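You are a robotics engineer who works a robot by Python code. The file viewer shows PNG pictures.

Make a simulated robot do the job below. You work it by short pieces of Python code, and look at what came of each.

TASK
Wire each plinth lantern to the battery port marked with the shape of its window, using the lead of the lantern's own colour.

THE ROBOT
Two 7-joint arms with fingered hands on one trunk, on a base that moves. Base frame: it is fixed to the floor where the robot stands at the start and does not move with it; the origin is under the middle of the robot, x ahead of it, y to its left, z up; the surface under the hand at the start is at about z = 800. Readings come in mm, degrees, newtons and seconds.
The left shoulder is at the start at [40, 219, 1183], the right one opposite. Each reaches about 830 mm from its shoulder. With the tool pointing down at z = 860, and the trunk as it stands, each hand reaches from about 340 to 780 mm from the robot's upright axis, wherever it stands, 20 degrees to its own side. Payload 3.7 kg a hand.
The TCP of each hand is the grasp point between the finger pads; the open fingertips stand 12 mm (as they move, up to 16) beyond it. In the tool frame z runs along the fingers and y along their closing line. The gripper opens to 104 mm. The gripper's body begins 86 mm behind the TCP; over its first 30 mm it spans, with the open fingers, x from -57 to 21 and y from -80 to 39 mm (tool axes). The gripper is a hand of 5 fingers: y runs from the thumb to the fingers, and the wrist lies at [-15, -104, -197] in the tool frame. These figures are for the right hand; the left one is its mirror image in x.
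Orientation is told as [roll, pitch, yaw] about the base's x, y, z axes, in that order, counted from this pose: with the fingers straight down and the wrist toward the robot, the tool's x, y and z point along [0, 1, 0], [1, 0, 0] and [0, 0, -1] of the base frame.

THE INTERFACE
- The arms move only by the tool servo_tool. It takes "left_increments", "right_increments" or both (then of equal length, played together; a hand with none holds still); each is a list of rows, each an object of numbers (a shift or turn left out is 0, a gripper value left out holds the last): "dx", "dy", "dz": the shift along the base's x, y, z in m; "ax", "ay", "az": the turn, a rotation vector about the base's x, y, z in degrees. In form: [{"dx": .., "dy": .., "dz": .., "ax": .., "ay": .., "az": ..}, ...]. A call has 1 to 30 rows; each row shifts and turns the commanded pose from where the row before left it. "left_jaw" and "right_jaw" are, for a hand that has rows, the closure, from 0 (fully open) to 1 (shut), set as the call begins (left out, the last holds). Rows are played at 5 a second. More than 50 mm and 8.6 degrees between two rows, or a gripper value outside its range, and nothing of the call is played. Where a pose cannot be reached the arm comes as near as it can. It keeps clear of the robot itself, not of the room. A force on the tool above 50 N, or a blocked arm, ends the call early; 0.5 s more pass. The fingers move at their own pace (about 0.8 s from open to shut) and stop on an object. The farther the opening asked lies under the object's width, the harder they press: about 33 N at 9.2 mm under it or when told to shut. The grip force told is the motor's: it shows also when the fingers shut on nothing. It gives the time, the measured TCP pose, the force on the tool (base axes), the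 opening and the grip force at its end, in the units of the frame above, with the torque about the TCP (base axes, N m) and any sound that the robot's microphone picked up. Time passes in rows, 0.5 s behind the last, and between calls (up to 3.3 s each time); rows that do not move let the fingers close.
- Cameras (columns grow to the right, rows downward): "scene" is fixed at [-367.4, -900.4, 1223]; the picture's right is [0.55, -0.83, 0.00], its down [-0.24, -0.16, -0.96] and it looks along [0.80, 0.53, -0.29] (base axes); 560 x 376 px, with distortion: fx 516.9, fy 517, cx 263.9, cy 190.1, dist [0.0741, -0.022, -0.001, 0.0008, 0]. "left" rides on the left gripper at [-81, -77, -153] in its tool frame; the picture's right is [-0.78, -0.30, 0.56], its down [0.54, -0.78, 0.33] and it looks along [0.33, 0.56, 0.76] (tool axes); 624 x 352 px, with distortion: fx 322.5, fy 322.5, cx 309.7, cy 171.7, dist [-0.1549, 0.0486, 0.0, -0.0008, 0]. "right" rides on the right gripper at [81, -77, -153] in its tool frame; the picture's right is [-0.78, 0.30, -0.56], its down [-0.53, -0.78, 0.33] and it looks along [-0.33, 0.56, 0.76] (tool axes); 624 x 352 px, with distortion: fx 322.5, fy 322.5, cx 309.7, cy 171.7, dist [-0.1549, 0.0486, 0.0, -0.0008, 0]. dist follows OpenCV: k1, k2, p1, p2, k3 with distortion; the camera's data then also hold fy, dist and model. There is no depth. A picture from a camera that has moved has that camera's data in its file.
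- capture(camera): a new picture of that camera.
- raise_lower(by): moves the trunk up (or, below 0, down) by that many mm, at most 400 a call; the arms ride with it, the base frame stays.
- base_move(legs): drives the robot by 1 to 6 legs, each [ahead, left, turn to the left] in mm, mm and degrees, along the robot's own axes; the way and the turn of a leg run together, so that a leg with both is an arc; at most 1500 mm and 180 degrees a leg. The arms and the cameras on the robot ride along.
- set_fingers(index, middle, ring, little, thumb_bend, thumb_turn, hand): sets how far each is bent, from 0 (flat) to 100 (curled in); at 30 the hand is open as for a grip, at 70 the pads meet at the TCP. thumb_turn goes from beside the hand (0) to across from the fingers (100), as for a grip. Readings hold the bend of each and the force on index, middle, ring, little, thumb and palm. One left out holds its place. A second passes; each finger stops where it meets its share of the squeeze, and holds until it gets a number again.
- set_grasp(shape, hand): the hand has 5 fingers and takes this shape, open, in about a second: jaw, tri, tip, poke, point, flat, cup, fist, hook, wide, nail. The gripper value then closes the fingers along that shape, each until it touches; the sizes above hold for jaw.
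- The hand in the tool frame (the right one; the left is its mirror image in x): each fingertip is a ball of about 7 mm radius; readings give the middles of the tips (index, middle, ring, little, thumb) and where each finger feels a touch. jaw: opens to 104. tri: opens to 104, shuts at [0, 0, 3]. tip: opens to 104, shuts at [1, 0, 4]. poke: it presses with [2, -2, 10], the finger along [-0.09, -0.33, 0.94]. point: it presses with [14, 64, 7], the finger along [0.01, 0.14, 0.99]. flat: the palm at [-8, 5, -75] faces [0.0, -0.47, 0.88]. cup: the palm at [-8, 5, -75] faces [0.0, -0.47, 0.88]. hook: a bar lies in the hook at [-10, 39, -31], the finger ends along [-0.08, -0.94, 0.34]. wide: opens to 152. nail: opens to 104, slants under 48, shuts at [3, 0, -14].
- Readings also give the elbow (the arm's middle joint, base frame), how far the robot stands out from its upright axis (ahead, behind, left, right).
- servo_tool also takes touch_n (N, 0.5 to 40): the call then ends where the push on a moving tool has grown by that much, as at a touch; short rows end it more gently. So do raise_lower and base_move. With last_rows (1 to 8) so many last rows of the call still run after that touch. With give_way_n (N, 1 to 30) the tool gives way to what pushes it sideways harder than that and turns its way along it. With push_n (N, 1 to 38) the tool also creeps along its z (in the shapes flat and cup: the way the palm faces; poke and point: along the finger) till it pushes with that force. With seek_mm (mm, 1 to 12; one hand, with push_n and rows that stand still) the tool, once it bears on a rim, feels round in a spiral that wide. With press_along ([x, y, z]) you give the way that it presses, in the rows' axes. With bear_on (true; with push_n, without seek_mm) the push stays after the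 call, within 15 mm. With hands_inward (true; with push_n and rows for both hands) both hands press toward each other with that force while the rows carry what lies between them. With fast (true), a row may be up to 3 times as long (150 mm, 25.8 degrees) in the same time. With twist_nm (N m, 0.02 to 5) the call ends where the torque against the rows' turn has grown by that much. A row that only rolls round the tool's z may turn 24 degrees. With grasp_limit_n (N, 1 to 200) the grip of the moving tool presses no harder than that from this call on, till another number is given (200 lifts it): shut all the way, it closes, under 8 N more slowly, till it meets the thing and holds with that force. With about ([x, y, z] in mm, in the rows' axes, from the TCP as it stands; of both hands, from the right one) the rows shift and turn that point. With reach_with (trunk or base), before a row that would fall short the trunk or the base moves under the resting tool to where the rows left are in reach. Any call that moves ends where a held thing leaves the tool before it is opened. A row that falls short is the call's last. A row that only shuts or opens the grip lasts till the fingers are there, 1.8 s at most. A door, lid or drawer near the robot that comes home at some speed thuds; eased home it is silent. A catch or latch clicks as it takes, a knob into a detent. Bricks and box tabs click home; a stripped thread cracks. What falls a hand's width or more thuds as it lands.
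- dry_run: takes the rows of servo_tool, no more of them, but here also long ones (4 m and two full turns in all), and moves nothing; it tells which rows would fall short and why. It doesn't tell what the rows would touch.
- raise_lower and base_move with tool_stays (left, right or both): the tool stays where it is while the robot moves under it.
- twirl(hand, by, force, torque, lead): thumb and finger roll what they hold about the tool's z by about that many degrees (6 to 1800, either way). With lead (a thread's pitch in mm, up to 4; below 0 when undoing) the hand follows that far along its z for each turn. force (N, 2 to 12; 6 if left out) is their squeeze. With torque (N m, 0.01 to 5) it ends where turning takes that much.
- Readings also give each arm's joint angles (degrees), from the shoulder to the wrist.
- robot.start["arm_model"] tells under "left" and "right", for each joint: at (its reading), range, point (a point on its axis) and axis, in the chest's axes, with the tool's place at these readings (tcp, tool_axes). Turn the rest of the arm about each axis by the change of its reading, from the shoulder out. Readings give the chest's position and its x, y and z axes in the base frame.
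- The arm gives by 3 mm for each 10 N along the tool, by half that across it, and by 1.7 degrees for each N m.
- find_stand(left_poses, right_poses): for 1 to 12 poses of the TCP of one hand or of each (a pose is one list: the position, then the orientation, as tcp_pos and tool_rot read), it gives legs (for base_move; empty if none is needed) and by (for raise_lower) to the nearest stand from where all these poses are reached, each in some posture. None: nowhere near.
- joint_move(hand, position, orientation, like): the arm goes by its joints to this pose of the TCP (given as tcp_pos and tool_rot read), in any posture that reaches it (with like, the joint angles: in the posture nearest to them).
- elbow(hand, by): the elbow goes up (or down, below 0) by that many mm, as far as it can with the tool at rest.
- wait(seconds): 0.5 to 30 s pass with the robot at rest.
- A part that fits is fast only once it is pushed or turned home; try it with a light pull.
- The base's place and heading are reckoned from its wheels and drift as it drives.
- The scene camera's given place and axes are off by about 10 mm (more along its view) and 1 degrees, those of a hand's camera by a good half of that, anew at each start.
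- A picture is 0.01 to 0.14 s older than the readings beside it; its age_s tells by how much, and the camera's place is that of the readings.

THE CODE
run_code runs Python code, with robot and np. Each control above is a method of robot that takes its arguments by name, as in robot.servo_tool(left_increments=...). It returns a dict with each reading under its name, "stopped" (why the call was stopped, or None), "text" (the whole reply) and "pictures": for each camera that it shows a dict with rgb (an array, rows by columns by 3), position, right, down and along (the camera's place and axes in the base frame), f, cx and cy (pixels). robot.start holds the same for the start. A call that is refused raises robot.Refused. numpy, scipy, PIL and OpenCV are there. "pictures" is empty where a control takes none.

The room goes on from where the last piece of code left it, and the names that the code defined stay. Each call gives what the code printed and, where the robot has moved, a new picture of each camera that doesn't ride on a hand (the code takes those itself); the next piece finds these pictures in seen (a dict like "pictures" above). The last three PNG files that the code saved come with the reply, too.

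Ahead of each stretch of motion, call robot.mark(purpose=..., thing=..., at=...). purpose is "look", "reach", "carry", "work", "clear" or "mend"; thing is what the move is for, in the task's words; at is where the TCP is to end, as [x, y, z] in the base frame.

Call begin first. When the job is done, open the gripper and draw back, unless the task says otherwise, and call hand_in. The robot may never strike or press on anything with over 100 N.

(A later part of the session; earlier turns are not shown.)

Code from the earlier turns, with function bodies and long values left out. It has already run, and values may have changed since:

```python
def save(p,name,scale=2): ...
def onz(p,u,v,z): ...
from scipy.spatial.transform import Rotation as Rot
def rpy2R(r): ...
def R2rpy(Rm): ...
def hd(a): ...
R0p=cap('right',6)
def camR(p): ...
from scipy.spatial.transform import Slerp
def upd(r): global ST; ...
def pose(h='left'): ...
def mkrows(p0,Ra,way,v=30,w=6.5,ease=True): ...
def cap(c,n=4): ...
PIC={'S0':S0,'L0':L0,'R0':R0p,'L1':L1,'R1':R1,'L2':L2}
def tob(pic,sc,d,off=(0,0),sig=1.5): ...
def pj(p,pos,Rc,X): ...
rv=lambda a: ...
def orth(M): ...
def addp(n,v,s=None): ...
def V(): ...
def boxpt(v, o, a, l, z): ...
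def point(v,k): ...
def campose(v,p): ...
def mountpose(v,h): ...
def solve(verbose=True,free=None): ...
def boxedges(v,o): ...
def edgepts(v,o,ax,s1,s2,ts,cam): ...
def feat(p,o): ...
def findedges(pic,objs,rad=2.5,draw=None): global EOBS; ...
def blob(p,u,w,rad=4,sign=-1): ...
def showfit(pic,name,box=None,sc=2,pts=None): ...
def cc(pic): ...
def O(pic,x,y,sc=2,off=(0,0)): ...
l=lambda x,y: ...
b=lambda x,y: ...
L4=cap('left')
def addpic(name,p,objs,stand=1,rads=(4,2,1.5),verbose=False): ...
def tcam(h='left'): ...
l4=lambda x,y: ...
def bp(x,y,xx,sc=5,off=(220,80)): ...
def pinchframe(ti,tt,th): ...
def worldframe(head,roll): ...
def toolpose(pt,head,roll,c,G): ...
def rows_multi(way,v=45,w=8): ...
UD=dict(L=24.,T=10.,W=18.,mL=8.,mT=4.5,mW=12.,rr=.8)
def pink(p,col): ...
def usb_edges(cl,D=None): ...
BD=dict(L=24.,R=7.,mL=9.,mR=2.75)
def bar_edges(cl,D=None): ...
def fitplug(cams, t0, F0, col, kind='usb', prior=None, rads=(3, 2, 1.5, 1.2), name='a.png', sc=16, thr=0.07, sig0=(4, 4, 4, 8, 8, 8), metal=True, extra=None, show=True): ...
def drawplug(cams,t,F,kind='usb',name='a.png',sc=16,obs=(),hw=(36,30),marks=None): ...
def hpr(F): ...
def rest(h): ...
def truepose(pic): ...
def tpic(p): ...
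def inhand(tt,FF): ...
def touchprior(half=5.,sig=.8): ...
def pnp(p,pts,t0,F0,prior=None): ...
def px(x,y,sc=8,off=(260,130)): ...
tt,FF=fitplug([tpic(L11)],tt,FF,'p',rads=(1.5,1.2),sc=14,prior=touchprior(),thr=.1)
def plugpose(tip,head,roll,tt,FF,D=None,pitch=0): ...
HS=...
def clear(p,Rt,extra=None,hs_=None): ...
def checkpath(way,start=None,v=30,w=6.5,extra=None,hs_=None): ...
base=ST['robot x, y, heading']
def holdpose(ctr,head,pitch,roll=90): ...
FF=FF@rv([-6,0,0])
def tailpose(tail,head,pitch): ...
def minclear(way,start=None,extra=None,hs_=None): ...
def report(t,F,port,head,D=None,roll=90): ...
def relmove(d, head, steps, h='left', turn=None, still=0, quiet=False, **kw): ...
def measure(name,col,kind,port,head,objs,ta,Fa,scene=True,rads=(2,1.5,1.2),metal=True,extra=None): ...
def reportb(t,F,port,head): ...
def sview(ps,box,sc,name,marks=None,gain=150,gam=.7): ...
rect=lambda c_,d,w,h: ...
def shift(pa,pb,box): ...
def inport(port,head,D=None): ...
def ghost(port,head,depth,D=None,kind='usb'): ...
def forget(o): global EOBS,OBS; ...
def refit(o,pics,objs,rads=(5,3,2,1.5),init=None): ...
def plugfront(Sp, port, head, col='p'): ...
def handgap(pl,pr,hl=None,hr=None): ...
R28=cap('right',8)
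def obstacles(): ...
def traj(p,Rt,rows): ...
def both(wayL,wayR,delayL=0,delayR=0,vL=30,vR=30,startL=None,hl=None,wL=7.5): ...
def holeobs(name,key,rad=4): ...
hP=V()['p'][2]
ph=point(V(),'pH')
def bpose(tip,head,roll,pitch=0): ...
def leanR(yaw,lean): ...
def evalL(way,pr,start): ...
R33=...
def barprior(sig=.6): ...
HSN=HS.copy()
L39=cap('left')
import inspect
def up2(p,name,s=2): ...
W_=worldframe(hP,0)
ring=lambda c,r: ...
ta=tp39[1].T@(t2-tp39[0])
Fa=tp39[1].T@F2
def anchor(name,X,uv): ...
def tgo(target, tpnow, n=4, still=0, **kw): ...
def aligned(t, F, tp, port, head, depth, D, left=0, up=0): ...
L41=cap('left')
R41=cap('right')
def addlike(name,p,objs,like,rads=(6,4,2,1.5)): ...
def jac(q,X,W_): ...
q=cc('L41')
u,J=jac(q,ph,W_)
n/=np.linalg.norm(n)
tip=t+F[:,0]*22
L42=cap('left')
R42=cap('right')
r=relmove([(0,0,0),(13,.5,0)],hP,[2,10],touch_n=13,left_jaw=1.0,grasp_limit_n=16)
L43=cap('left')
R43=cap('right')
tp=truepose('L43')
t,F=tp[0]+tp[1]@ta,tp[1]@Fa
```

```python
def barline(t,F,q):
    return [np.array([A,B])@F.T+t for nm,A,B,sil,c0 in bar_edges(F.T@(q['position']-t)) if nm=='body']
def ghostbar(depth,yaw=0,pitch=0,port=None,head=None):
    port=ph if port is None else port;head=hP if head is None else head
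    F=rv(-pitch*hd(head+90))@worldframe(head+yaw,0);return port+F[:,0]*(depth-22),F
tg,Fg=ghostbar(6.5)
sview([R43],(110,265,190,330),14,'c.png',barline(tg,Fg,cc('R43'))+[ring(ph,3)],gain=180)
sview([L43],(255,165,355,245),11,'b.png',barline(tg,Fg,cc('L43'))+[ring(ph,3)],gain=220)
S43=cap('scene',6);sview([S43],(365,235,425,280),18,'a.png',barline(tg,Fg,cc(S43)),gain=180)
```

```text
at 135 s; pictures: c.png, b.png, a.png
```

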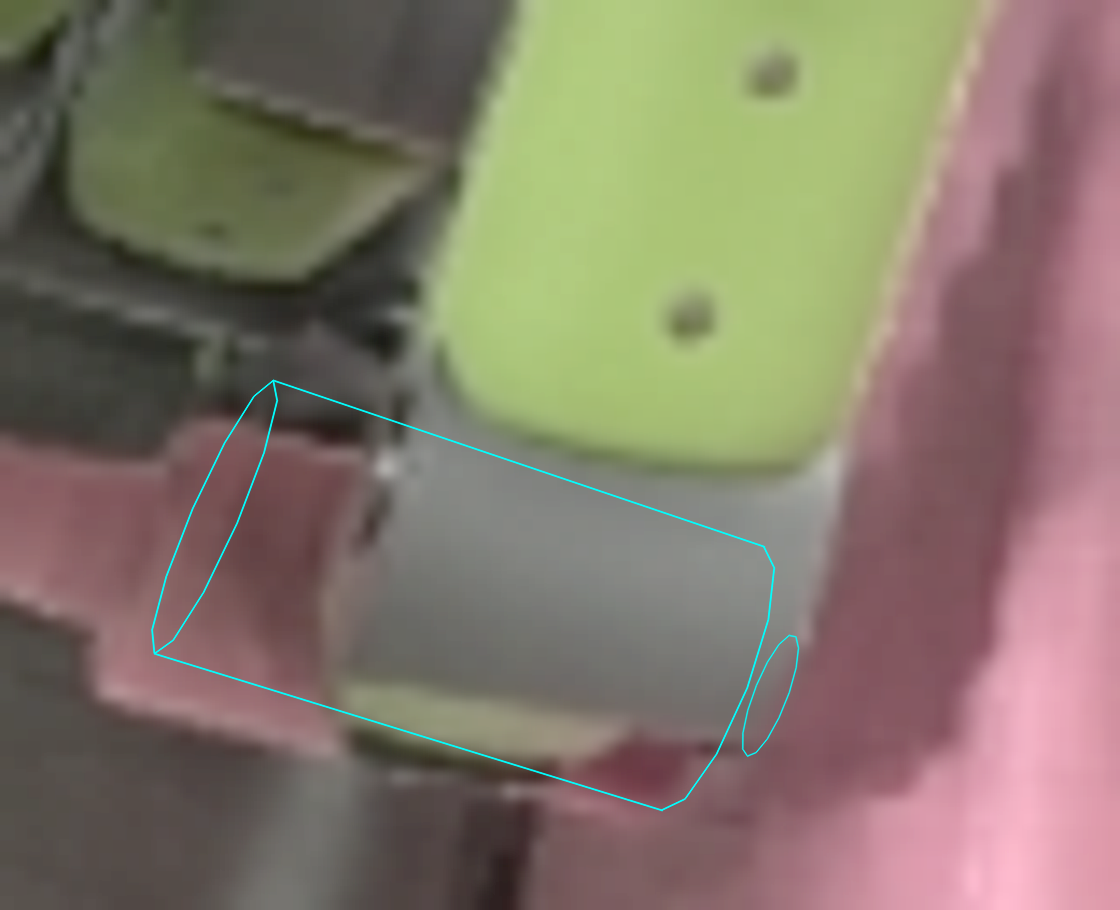

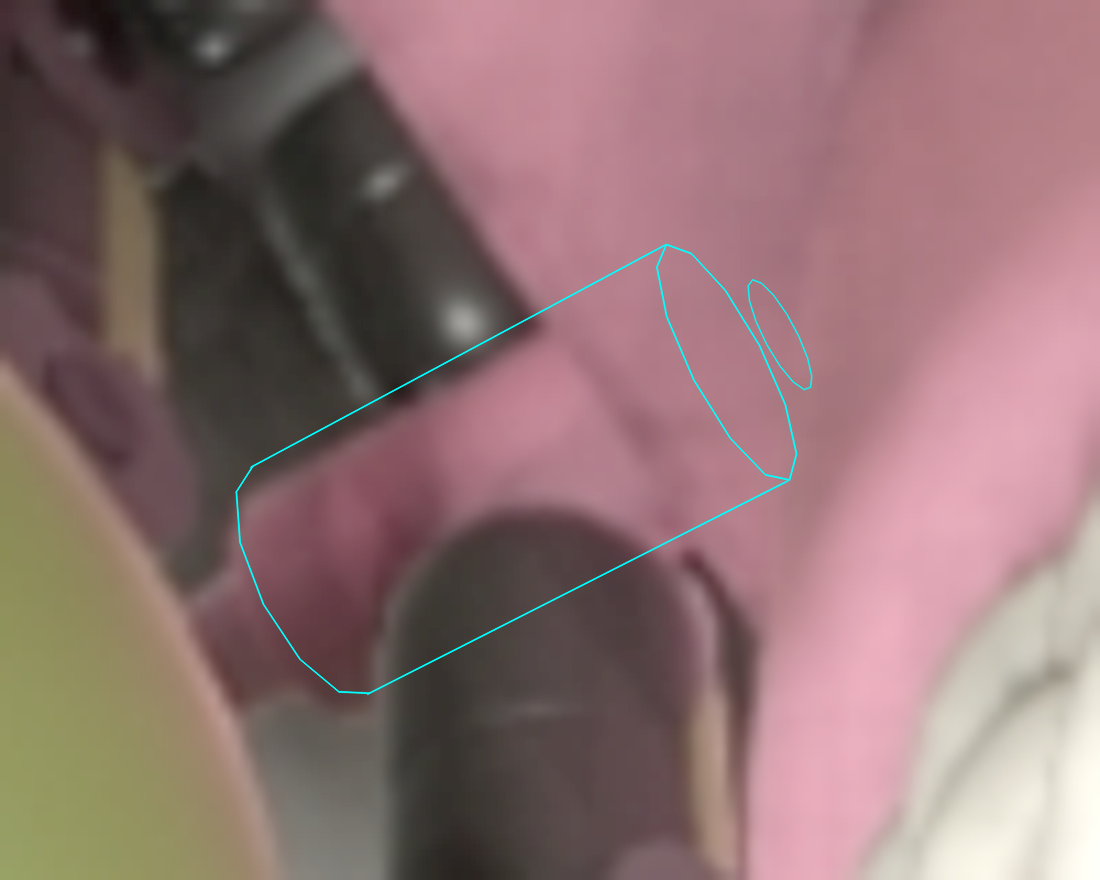

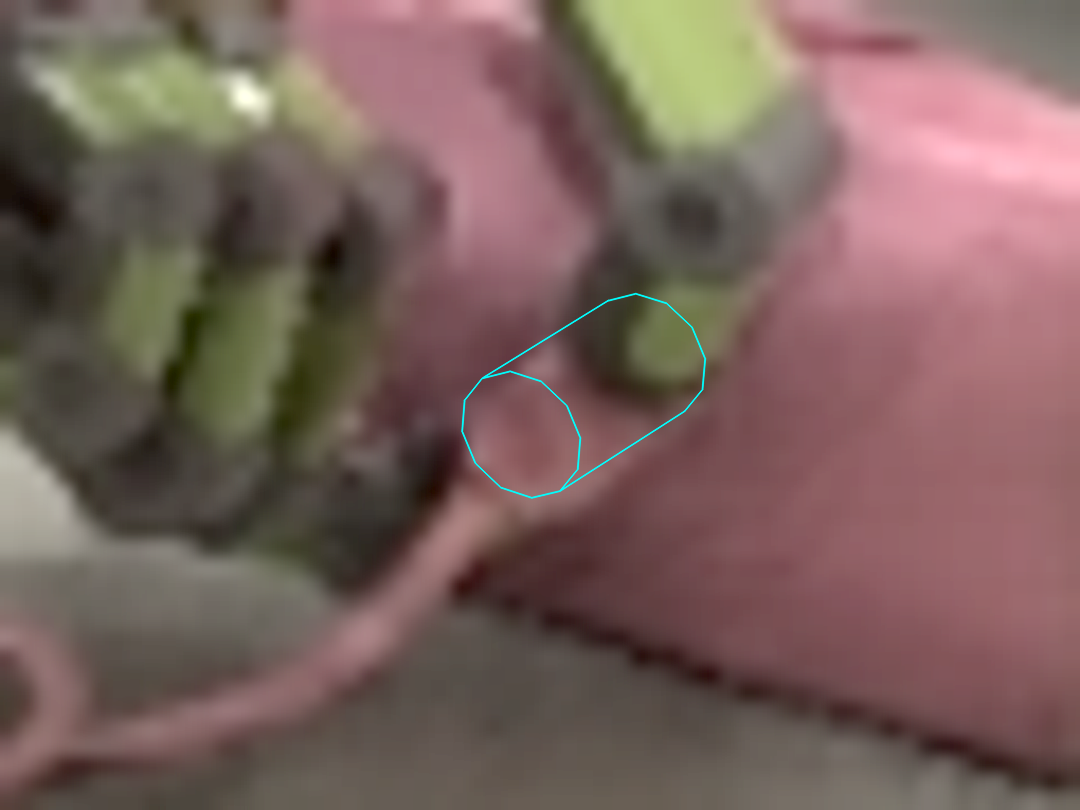

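```python
r=relmove([(0.5,1.5,1.8),(9,0,0)],hP,[2,8],touch_n=11)
print(r.get('heard'))
L44=cap('left');R44=cap('right')
addlike('L44',L44,'pb','L43');addlike('R44',R44,'pub','R43')
tp=truepose('L44');t,F=tp[0]+tp[1]@ta,tp[1]@Fa;reportb(t,F,ph,hP)
tg,Fg=ghostbar(9.5)
sview([R44],(110,265,190,330),14,'c.png',barline(tg,Fg,cc('R44'))+[ring(ph,3)],gain=180)
sview([L44],(255,165,355,245),11,'b.png',barline(tg,Fg,cc('L44'))+[ring(ph,3)],gain=220)
```

```text
t 137.1 stopped: None
   tcp_pos [480.5, -643.4, 825.4]
   tool_rot [-3.3, 49.8, 83.0]
   wrist_force [-13.2, 3.8, -0.5]
   moment [-0.07, -0.15, 0.16]
   opening 5.6
   grasp_force 15.5
   finger forces [14.6, 0.0, 0.0, 0.0, 13.3, 0.0]
   fingertips [[-3.3, 8.7, -13.6], [8.8, -2.3, -59.1], [25.1, -4.3, -65.4], [37.3, -4.6, -71.3], [-1.2, -12.7, -15.5]]
   joint angles [64.6, -1.5, -70.5, 49.5, 64.5, -76.3, 140.9]
   elbow [291.2, -324.1, 1056.3]
   left_touch [[-2.9, 5.3, -13.9], None, None, None, [-0.5, -6.9, -13.9]]
   right_still pressing with 14
   right_touch [None, None, None, None, [2.8, -17.1, 12.0]]
   left joints allow a turn about the tool's z of [170.0, -20.0]
   heard snap
   moved (in,left,up) [5.3 1.4 0.6] force [-13.7   1.4  -0.5]
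snap
L44 [ 2.22 -1.63  0.27 -0.07  0.02 -0.07] 60
R44 [-1.98 -4.08  1.   -0.25 -0.06 -0.23] 99
tip rel port (in,left,up) [12.37 -0.2   0.94] axis yaw, pitch [ 0.  -0.5]
at 137 s; pictures: scene, c.png, b.png
```

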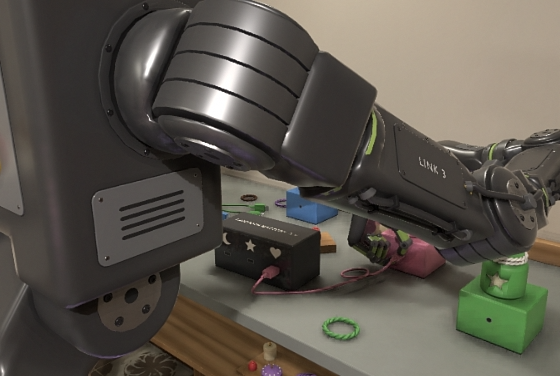

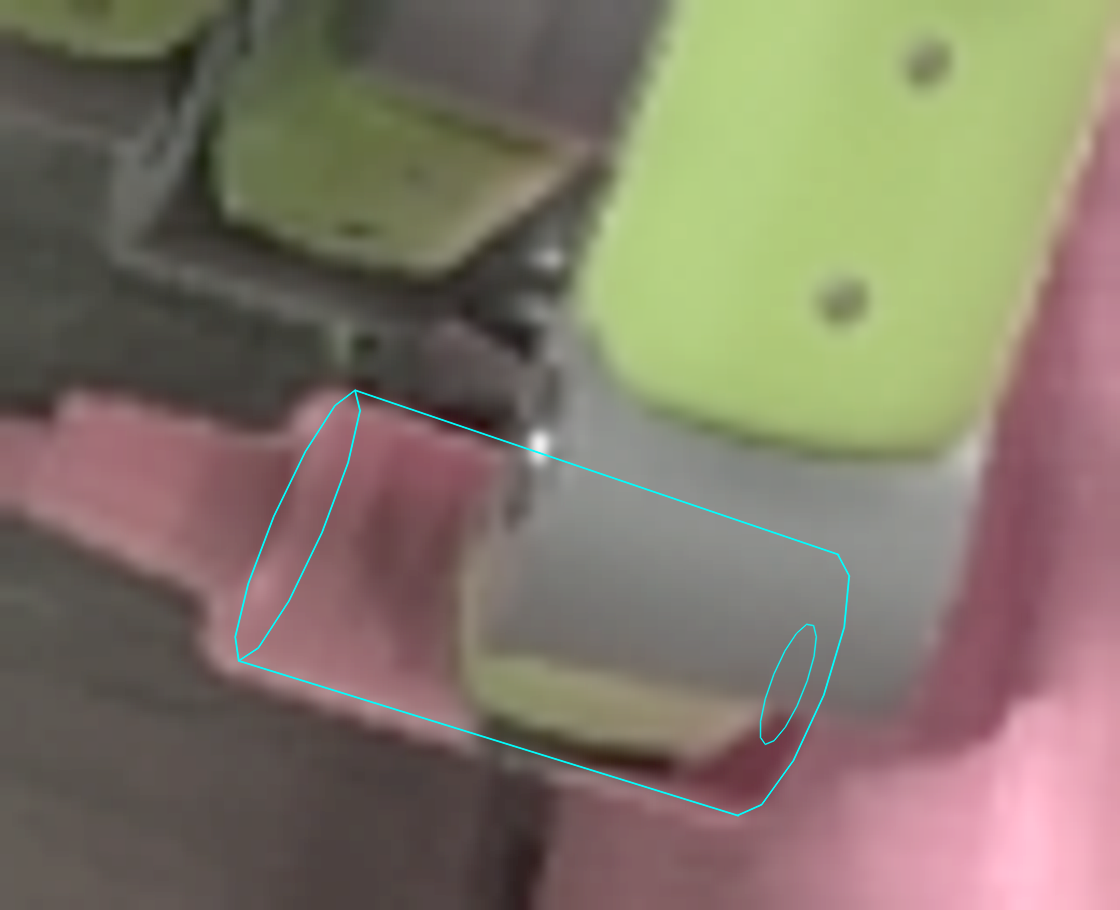

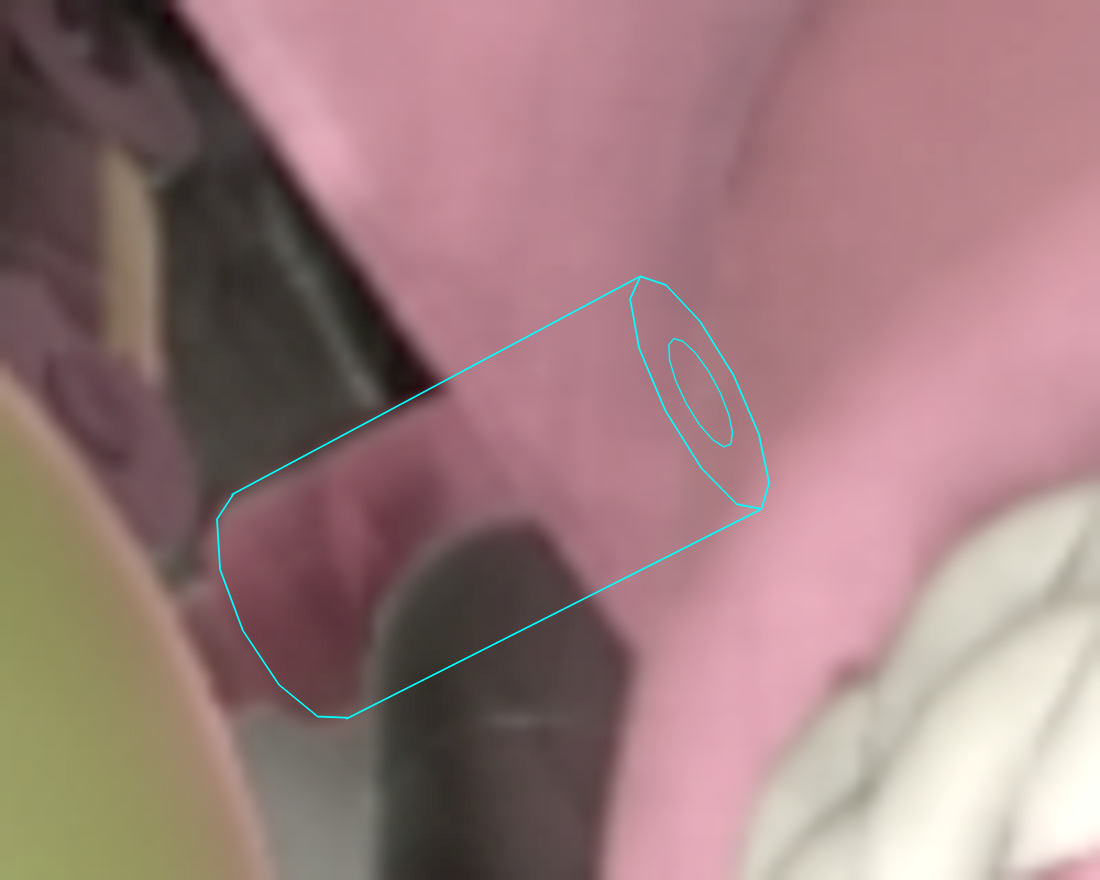

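```python
r=relmove([(-12.5,0,0)],hP,[6],still=2)
L45=cap('left');R45=cap('right')
addlike('L45',L45,'pb','L42');addlike('R45',R45,'pub','R44')
sview([R45],(110,265,190,330),14,'c.png',barline(tg,Fg,cc('R45'))+[ring(ph,3)],gain=180)
sview([L45],(255,165,355,245),11,'b.png',barline(tg,Fg,cc('L45'))+[ring(ph,3)],gain=220)
```

```text
t 139.2 stopped: None
   tcp_pos [476.5, -642.3, 826.6]
   tool_rot [-3.9, 49.8, 82.5]
   wrist_force [5.9, -2.7, -2.1]
   moment [0.02, 0.07, -0.09]
   opening 4.6
   grasp_force 16.0
   finger forces [14.0, 0.0, 0.0, 0.1, 13.8, 0.0]
   fingertips [[-3.1, 7.3, -13.1], [8.8, -2.3, -59.1], [25.1, -4.3, -65.4], [37.3, -4.6, -71.3], [-4.6, -13.4, -15.2]]
   joint angles [65.0, 0.7, -72.8, 54.2, 65.5, -76.0, 143.9]
   elbow [293.9, -313.1, 1055.3]
   left_mean force [6.67, -1.95, -1.59]
   left_touch [[-3.4, 4.3, -11.9], None, None, None, [-2.9, -8.2, -14.0]]
   right_mean force [-0.94, 0.47, 14.99]
   right_still pressing with 14
   right_touch [None, None, None, None, [4.2, -16.2, 12.5]]
   left joints allow a turn about the tool's z of [180.0, -30.0]
   moved (in,left,up) [-4.1  0.4  1.2] force [ 6.9 -0.8 -1.6]
L45 [ 1.38 -1.22  0.02 -0.04  0.06 -0.03] 60
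R45 [-1.45 -4.58  2.33 -0.25 -0.14 -0.29] 100
at 139 s; pictures: scene, c.png, b.png
```

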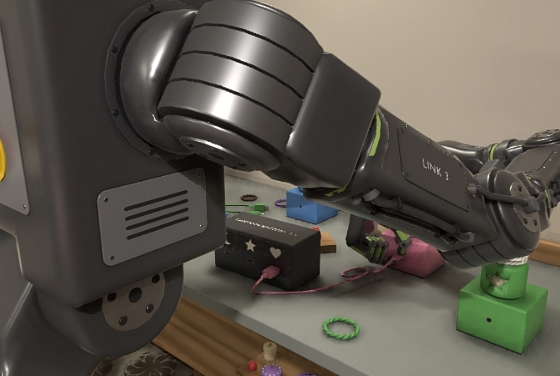

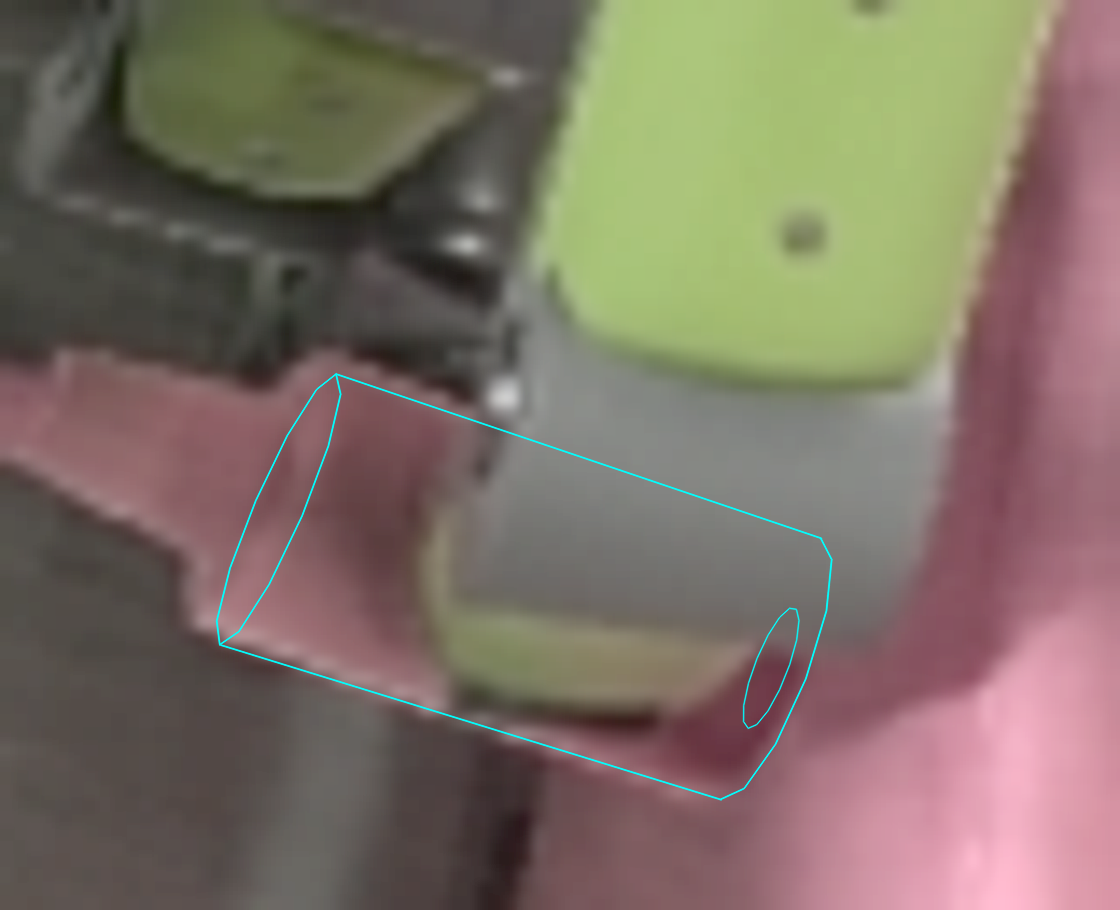

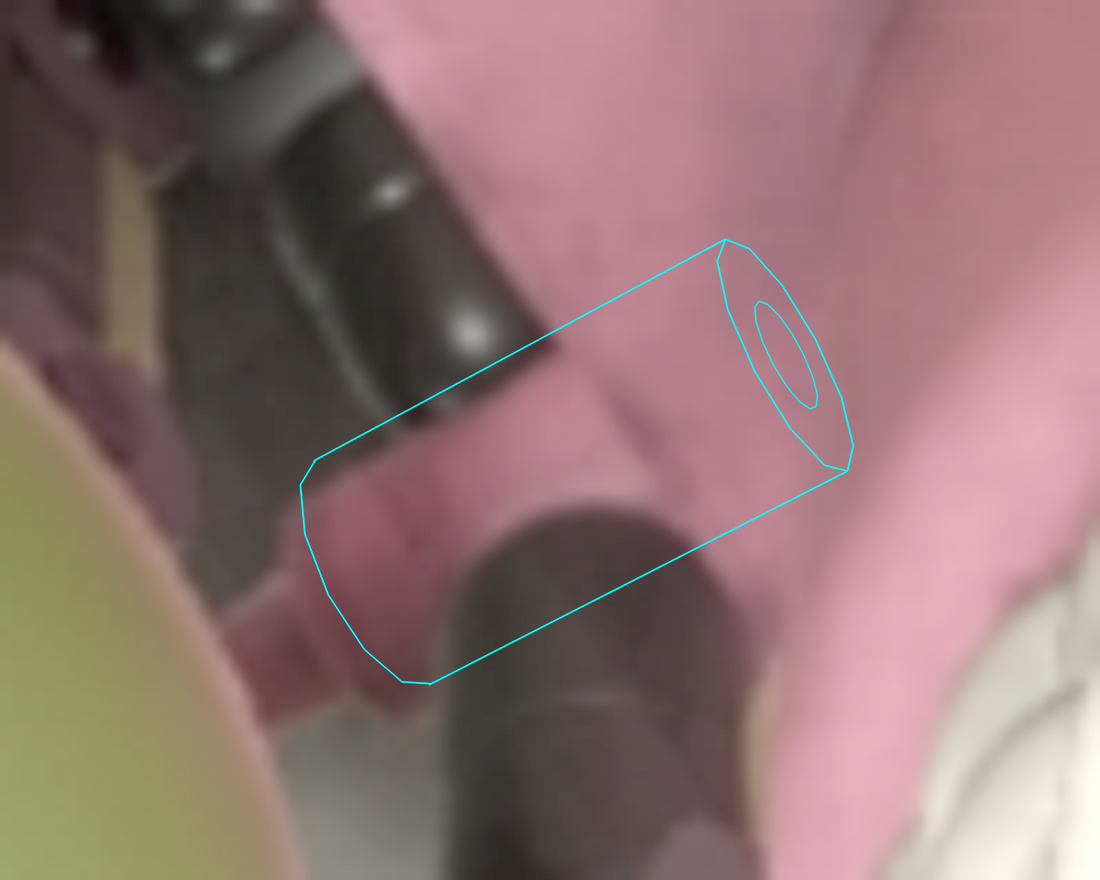

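```python
save(R33,'a.png');save(L4,'b.png');save(R0p,'c.png')
print(list(PIC))
```

```text
['S0', 'L0', 'R0', 'L1', 'R1', 'L2', 'L3', 'L4', 'L5', 'L6', 'L7', 'L9', 'L11', 'L12', 'L17', 'L18', 'L19', 'L20', 'L21', 'L22', 'S22', 'L23', 'S24', 'L24', 'R24', 'R27', 'R28', 'L29', 'R29', 'L30', 'L32', 'R32', 'L33', 'R33', 'L34', 'L35', 'L38', 'L39', 'R39', 'L40', 'R40', 'L41', 'R41', 'L42', 'R42', 'L43', 'R43', 'L44', 'R44', 'L45', 'R45']
at 139 s; pictures: a.png, b.png, c.png
```

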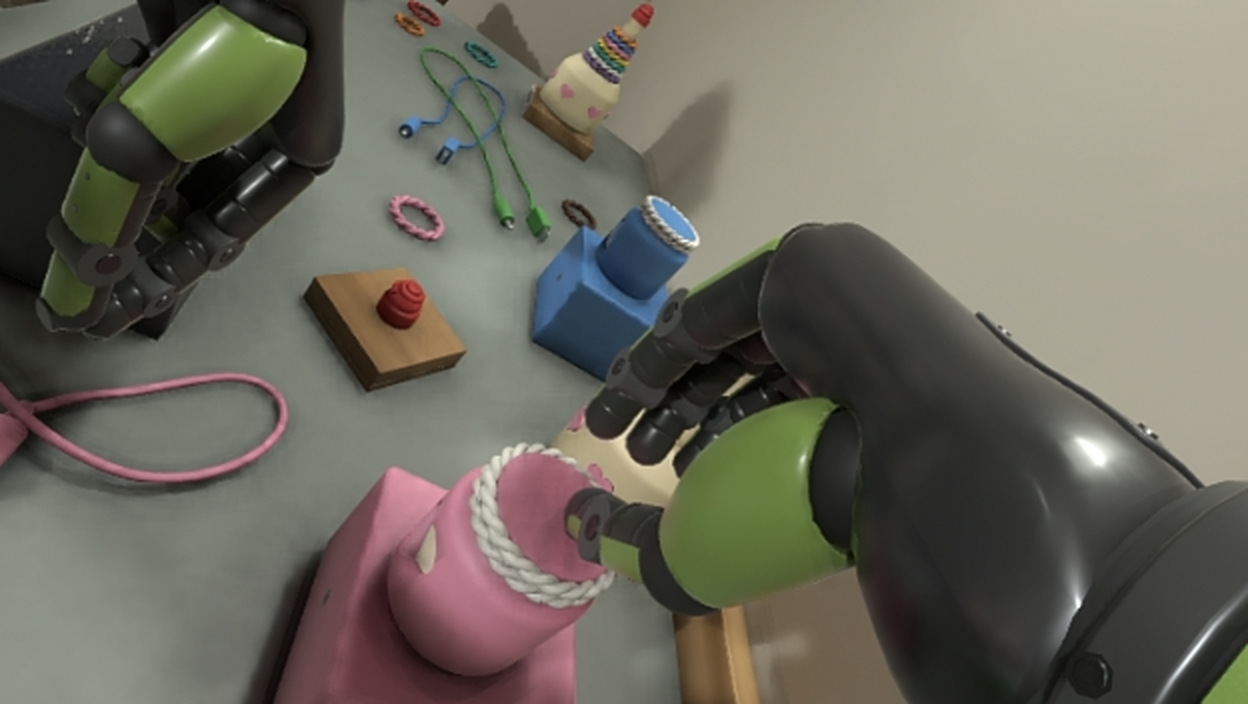

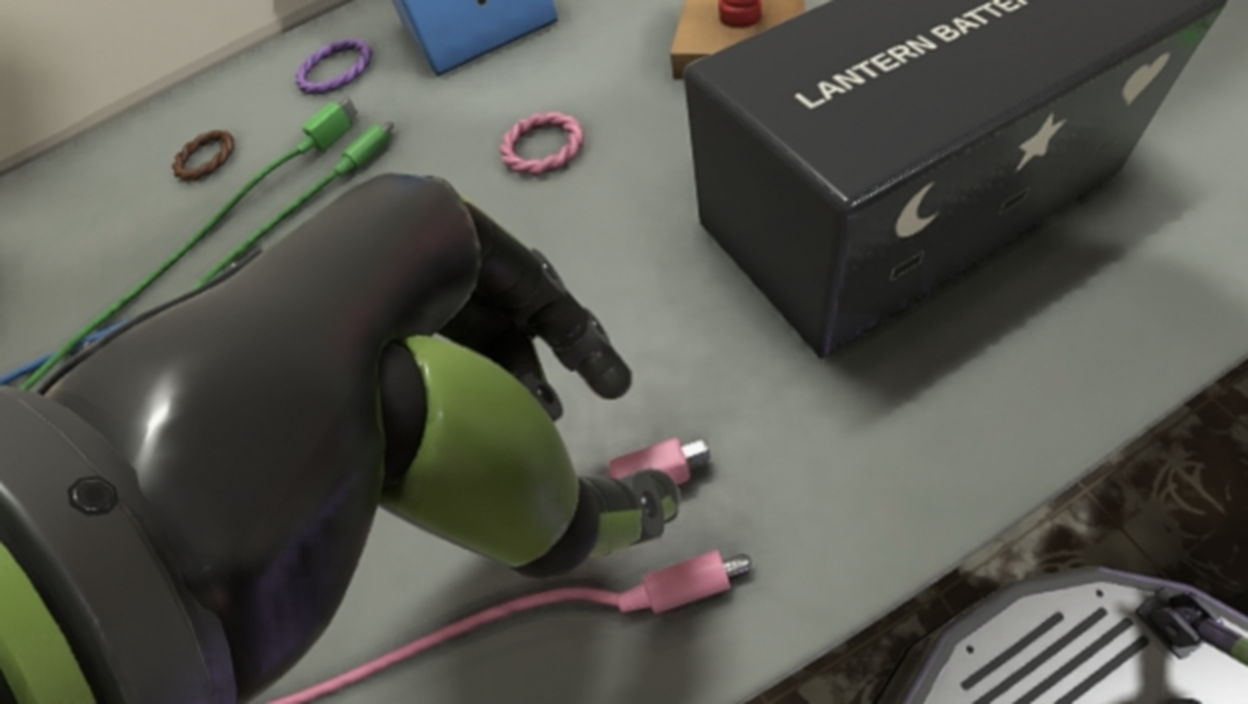

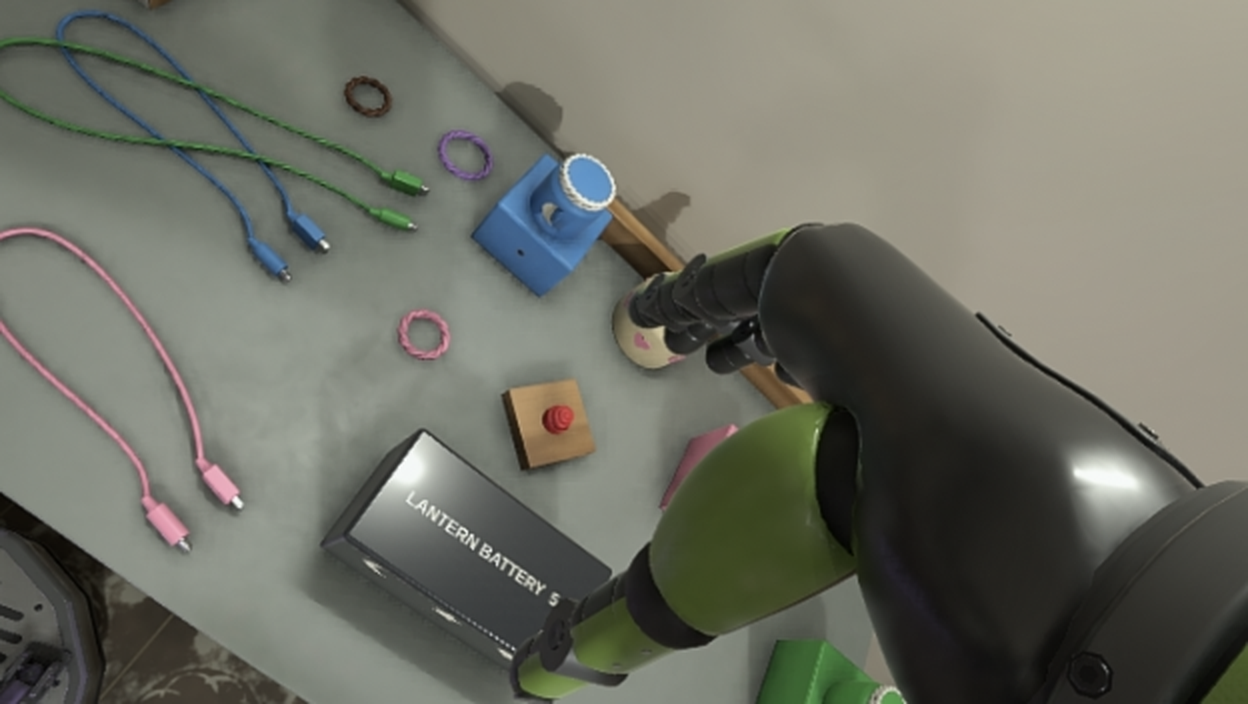

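```python
for nm in ['L5','L6','L7','L9','L11','L12','L17','L18']:
    s=PIC[nm].get('st')
    if s: print(nm,s['time'],s['left_tcp_pos'],s['left_tool_rot'],s['left_bend'],s['left_fingertips'][0],s['left_fingertips'][4],s['left_finger forces'],truepose(nm)[0], truepose(nm)[0]-s['left_tcp_pos'])
print(tt,FF,UD,BD)
zt=V()['zt'][0]
X=onz(*O('R0',405,182),zt+9);print(X,onz(*O('L4',328,123),zt+9),onz(*O('R33',538,222),zt+9))
def standing(head): 
    p=hd(head);n=hd(head+90);return np.stack([p,n,np.cross(p,n)],1)
gU,gUF=fitplug([cc('R0'),cc('L4'),cc('R33'),cc('R40')],np.array([646,-233,zt+9]),standing(-78),'g','usb',prior=rest(9),rads=(3,2,1.5));print(gU,gUF[:,0],np.degrees(np.arctan2(gUF[1,0],gUF[0,0])))
```

```text
L5 10.3 [343.4, -244.8, 852.5] [-25.1, 0.1, -19.6] [50.0, 93.0, 95.0, 96.0, 77.0, 100.0] [-6.7, 33.0, 4.0] [-4.0, 4.9, -1.7] [0.0, 0.0, 0.0, 0.1, 0.0, 0.0] [ 343.3 -243.1  851. ] [-0.1  1.7 -1.5]
L6 11.9 [328.2, -240.7, 822.4] [-25.9, -9.3, -8.2] [50.0, 93.0, 95.0, 96.0, 77.0, 100.0] [-6.7, 33.0, 4.0] [-4.0, 4.9, -1.7] [0.0, 0.0, 0.0, 0.0, 0.0, 0.0] [ 327.7 -238.5  820.1] [-0.5  2.2 -2.3]
L7 13.6 [327.9, -240.0, 806.4] [-26.1, -10.3, -9.5] [50.0, 93.0, 95.0, 96.0, 77.0, 100.0] [-6.7, 33.0, 4.0] [-3.2, 6.1, -1.9] [0.0, 0.1, 0.0, 0.0, 1.0, 0.0] [ 329.4 -239.4  803.8] [ 1.5  0.6 -2.6]
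L9 16.1 [328.9, -240.8, 839.6] [-26.0, -10.2, -9.4] [55.0, 93.0, 95.0, 96.0, 76.0, 100.0] [-8.1, 23.7, 7.1] [-0.2, 3.8, -2.1] [6.6, 0.0, 0.0, 0.1, 6.6, 0.0] [ 328.2 -239.3  837.6] [-0.7  1.5 -2. ]
L11 18.0 [329.1, -240.8, 839.5] [-26.1, -10.3, -9.3] [57.0, 93.0, 95.0, 96.0, 75.0, 99.0] [-7.2, 22.9, 6.6] [-6.8, 2.1, -3.8] [8.2, 0.0, 0.0, 0.0, 8.4, 0.1] [ 328.3 -239.3  837.6] [-0.8  1.5 -1.9]
L12 22.8 [262.0, -468.1, 851.7] [0.2, 70.3, 99.7] [57.0, 93.0, 95.0, 96.0, 67.0, 99.0] [-7.2, 22.9, 6.6] [-6.8, 2.1, -3.8] [8.2, 0.0, 0.1, 0.0, 8.2, 0.1] [ 263.9 -467.6  850.3] [ 1.9  0.5 -1.4]
L17 50.2 [271.1, -471.3, 847.9] [-3.5, 64.2, 96.4] [57.0, 93.0, 95.0, 96.0, 67.0, 99.0] [-7.2, 22.9, 6.6] [-7.6, 4.0, -3.6] [8.4, 0.0, 0.0, 0.1, 8.3, 0.1] [ 271.9 -469.6  846.1] [ 0.8  1.7 -1.8]
L18 52.8 [285.2, -473.2, 845.9] [-3.3, 64.1, 96.4] [57.0, 93.0, 95.0, 96.0, 67.0, 99.0] [-7.2, 22.9, 6.6] [-7.6, 4.0, -3.6] [8.9, 0.0, 0.0, 0.1, 8.0, 0.0] [ 287.3 -473.6  845.8] [ 2.1 -0.4 -0.1]
[-10.5  12.8   3.2] [[-1.   0.  -0.3]
 [-0.1  0.9  0.4]
 [ 0.3  0.4 -0.9]] {'L': 25.0, 'T': 10.0, 'W': 18.0, 'mL': 9.0, 'mT': 4.5, 'mW': 12.0, 'rr': 0.8} {'L': 25.0, 'R': 6.5, 'mL': 9.5, 'mR': 2.75}
[ 649.1 -232.6  805.6] [ 650.5 -233.6  805.6] [ 647.4 -233.9  805.6]
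fit [-0.   2.4 -0.8  2.9  0.1  4.6] sd [0.14 0.21 0.15 0.79 0.49 1.02] n 128 cost 33.7
[ 648.3 -232.5  804.8] [ 0.3 -1.  -0. ] -73.4474818612083
at 139 s; pictures: a.png
```

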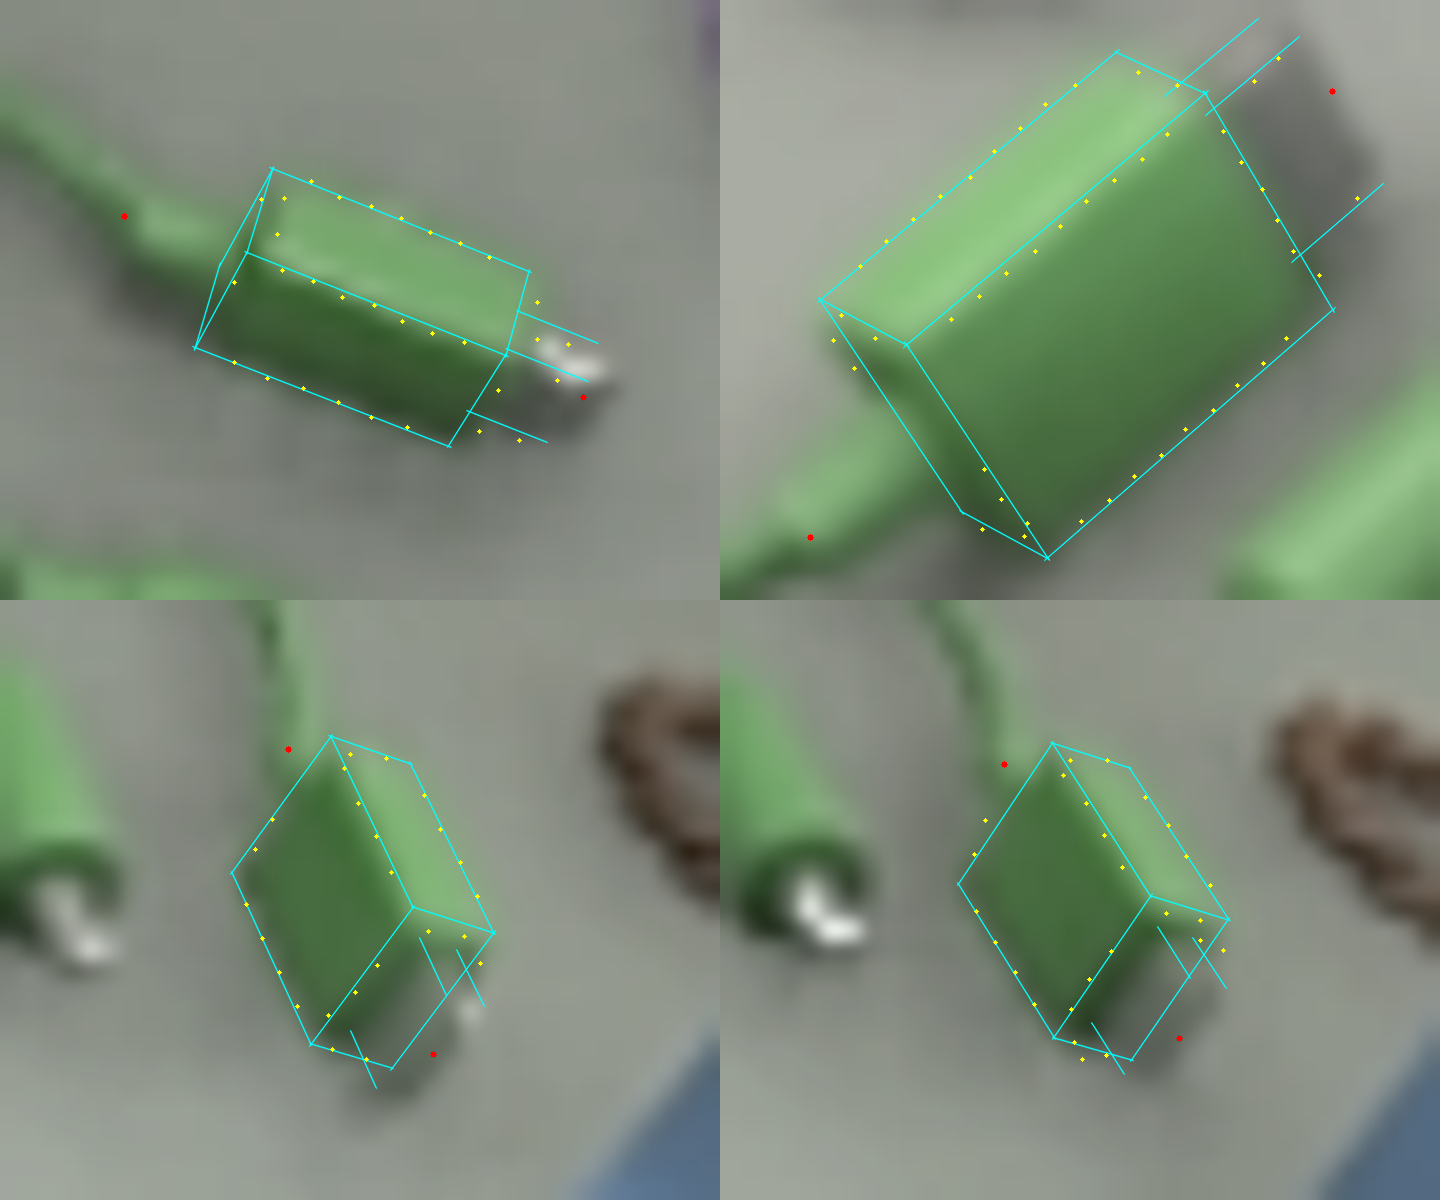

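```python
OB=obstacles()
cU,GU=pinchframe([-6.7,28.5,4],[-6.8,3,-3],25);print(cU,GU.round(2))
print('tips in plug frame last time',FF.T@(np.array([-7.2,22.9,6.6])-tt),FF.T@(np.array([-7.6,4,-3.6])-tt))
gh=-73.4
for th in(17,21,25):
    c_,G_=pinchframe([-6.7,28.5,4],[-6.8,3,-3],th);pg=toolpose(gU*[1,1,0]+[0,0,zt+12.5]-hd(gh)*2.5,gh,0,c_,G_);print(th,pg[0],R2rpy(pg[1]),[(round(a,1),b,c) for a,b,c in clear(*pg,hs_=HS)[:3]])
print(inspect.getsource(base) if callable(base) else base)
print(HS.round().tolist())
for nm in('R24','R27','R28','R29'): print(nm,PIC[nm]['st']['right_tcp_pos'],PIC[nm]['st']['right_tool_rot'],PIC[nm]['st']['right_opening'],PIC[nm]['st']['right_finger forces'])
print(boxpt(V(),'b',48,-50,97))
save(R28,'a.png')
```

```text
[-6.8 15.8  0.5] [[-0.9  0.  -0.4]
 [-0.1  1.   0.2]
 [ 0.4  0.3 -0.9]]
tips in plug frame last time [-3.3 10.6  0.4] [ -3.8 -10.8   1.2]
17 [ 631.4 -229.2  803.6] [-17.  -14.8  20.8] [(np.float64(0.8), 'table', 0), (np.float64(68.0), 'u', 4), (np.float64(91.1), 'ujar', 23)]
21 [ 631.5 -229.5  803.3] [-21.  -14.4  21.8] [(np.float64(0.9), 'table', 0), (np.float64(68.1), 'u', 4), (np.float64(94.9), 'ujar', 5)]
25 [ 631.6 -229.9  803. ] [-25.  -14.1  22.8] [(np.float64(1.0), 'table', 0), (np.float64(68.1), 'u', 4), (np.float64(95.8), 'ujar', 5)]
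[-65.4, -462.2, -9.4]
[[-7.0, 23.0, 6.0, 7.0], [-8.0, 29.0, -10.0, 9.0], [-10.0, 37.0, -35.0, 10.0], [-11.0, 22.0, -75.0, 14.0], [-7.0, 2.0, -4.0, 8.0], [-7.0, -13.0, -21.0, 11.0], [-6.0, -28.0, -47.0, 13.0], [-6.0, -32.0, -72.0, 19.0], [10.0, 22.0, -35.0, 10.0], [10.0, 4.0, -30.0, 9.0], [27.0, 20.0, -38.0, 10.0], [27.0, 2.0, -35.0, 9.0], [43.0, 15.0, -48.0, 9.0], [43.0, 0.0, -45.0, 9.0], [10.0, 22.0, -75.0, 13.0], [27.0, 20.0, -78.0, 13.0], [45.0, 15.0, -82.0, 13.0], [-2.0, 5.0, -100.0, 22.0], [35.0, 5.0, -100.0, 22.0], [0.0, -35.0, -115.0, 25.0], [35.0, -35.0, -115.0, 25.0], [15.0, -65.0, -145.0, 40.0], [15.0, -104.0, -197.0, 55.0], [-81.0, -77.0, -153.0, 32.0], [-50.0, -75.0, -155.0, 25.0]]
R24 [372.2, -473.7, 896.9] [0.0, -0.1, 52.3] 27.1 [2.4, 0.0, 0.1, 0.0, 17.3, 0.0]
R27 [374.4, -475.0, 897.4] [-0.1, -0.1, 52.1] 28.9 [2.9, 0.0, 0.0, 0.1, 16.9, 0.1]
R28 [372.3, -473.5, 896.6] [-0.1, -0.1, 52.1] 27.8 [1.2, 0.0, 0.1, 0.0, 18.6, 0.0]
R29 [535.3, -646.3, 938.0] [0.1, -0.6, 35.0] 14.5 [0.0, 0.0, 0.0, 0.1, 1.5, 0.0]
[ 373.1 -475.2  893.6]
at 139 s; pictures: a.png
```

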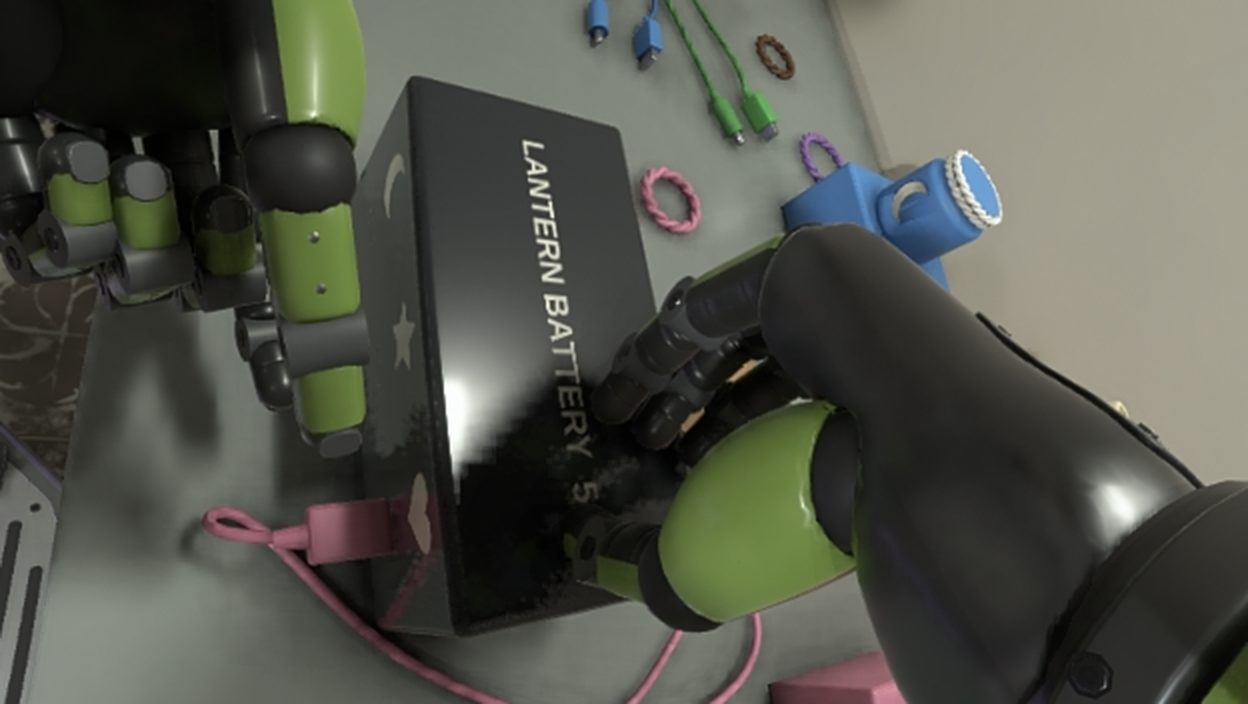

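```python
pg=toolpose(gU*[1,1,0]+[0,0,zt+12.5]-hd(gh)*2.5,gh,0,*pinchframe([-6.7,28.5,4],[-6.8,3,-3],21))
off=np.array([0,-1.5,2.])
p0,Ra=pose();Wp=worldframe(hP,0)
sl=Slerp([0,1],Rot.from_matrix([Ra,pg[1]]));Rs=lambda s:sl(s).as_matrix()
wayL=[(p0+Wp@[-6,14,13],Ra),(p0+Wp@[-16,30,45],Ra),(np.array([465,-575,935.]),Rs(.12)),(np.array([500,-450,965.]),Rs(.4)),(np.array([580,-300,935.]),Rs(.8)),(pg[0]+off+[-3,5,55],pg[1])]
pr,Rr=pose('right');Rb=rpy2R([0,0,52]);bh=boxpt(V(),'b',44,-45,97)+[0,0,12]
sr=Slerp([0,1],Rot.from_matrix([Rr,Rb]))
wayR=[(pr+[0,-4,26],Rr),(np.array([490,-620,985.]),sr(.3).as_matrix()),(np.array([400,-510,955.]),sr(.85).as_matrix()),(bh+[0,0,6],Rb)]
rl,rr=both(wayL,wayR,0,9,vL=32,vR=25,hl=HSN)
```

```text
22 rows; hand gap [35, 50, 51, 52, 64, 81, 103, 129, 154, 180, 204, 199, 193, 191, 187, 185, 183, 182, 179, 174, 171, 171]
clearance {'p': (np.float64(8.4), 5, 0.0), 'pjar': (np.float64(10.7), 7, 0.0), 'table': (np.float64(17.7), 1, 0.0), 'b': (np.float64(18.7), 16, 0.07)} wrist 430 561
clearance {'pjar': (np.float64(8.7), 4, 0.0), 'b': (np.float64(19.0), 0, 0.97)} wrist 414 746
every row is in reach
at 139 s; pictures: scene
```

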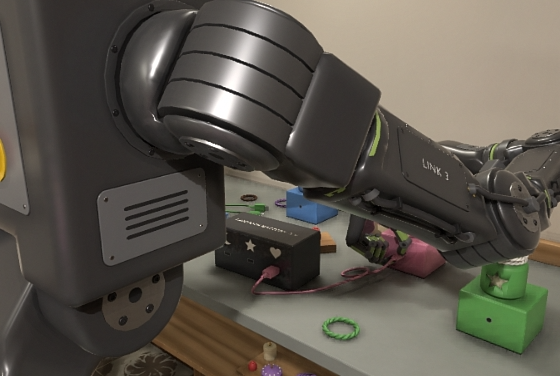

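```python
robot.mark(purpose='clear',thing='pink lead, round plug',at=[float(x) for x in wayL[1][0].round()])
d=Wp@np.array([3.,0,-1])/2000
r=upd(robot.servo_tool(left_increments=[dict(dx=float(d[0]),dy=float(d[1]),dz=float(d[2]))]*2+[dict(dx=0.)]+mkrows(p0,Ra,wayL[:2],14,7)[0],left_jaw=0.74,grasp_limit_n=200));print(r['stopped'],r['left_tcp_pos'],r['left_wrist_force'],r.get('heard'),r['left_finger forces'])
L46=cap('left');R46=cap('right');S46=cap('scene');save(R46,'b.png');save(L46,'a.png')
addlike('R46',R46,'pub','R45');sview([R46],(100,260,200,335),11,'c.png',barline(tg,Fg,cc('R46')),gain=180)
```

```text
None [465.6, -609.6, 869.0] [0.5, -0.1, -0.3] None [0.0, 0.1, 0.0, 0.1, 0.1, 0.1]
R46 [-2.21 -4.51  1.64 -0.22 -0.04 -0.26] 96
at 141 s; pictures: scene, b.png, a.png, c.png
```

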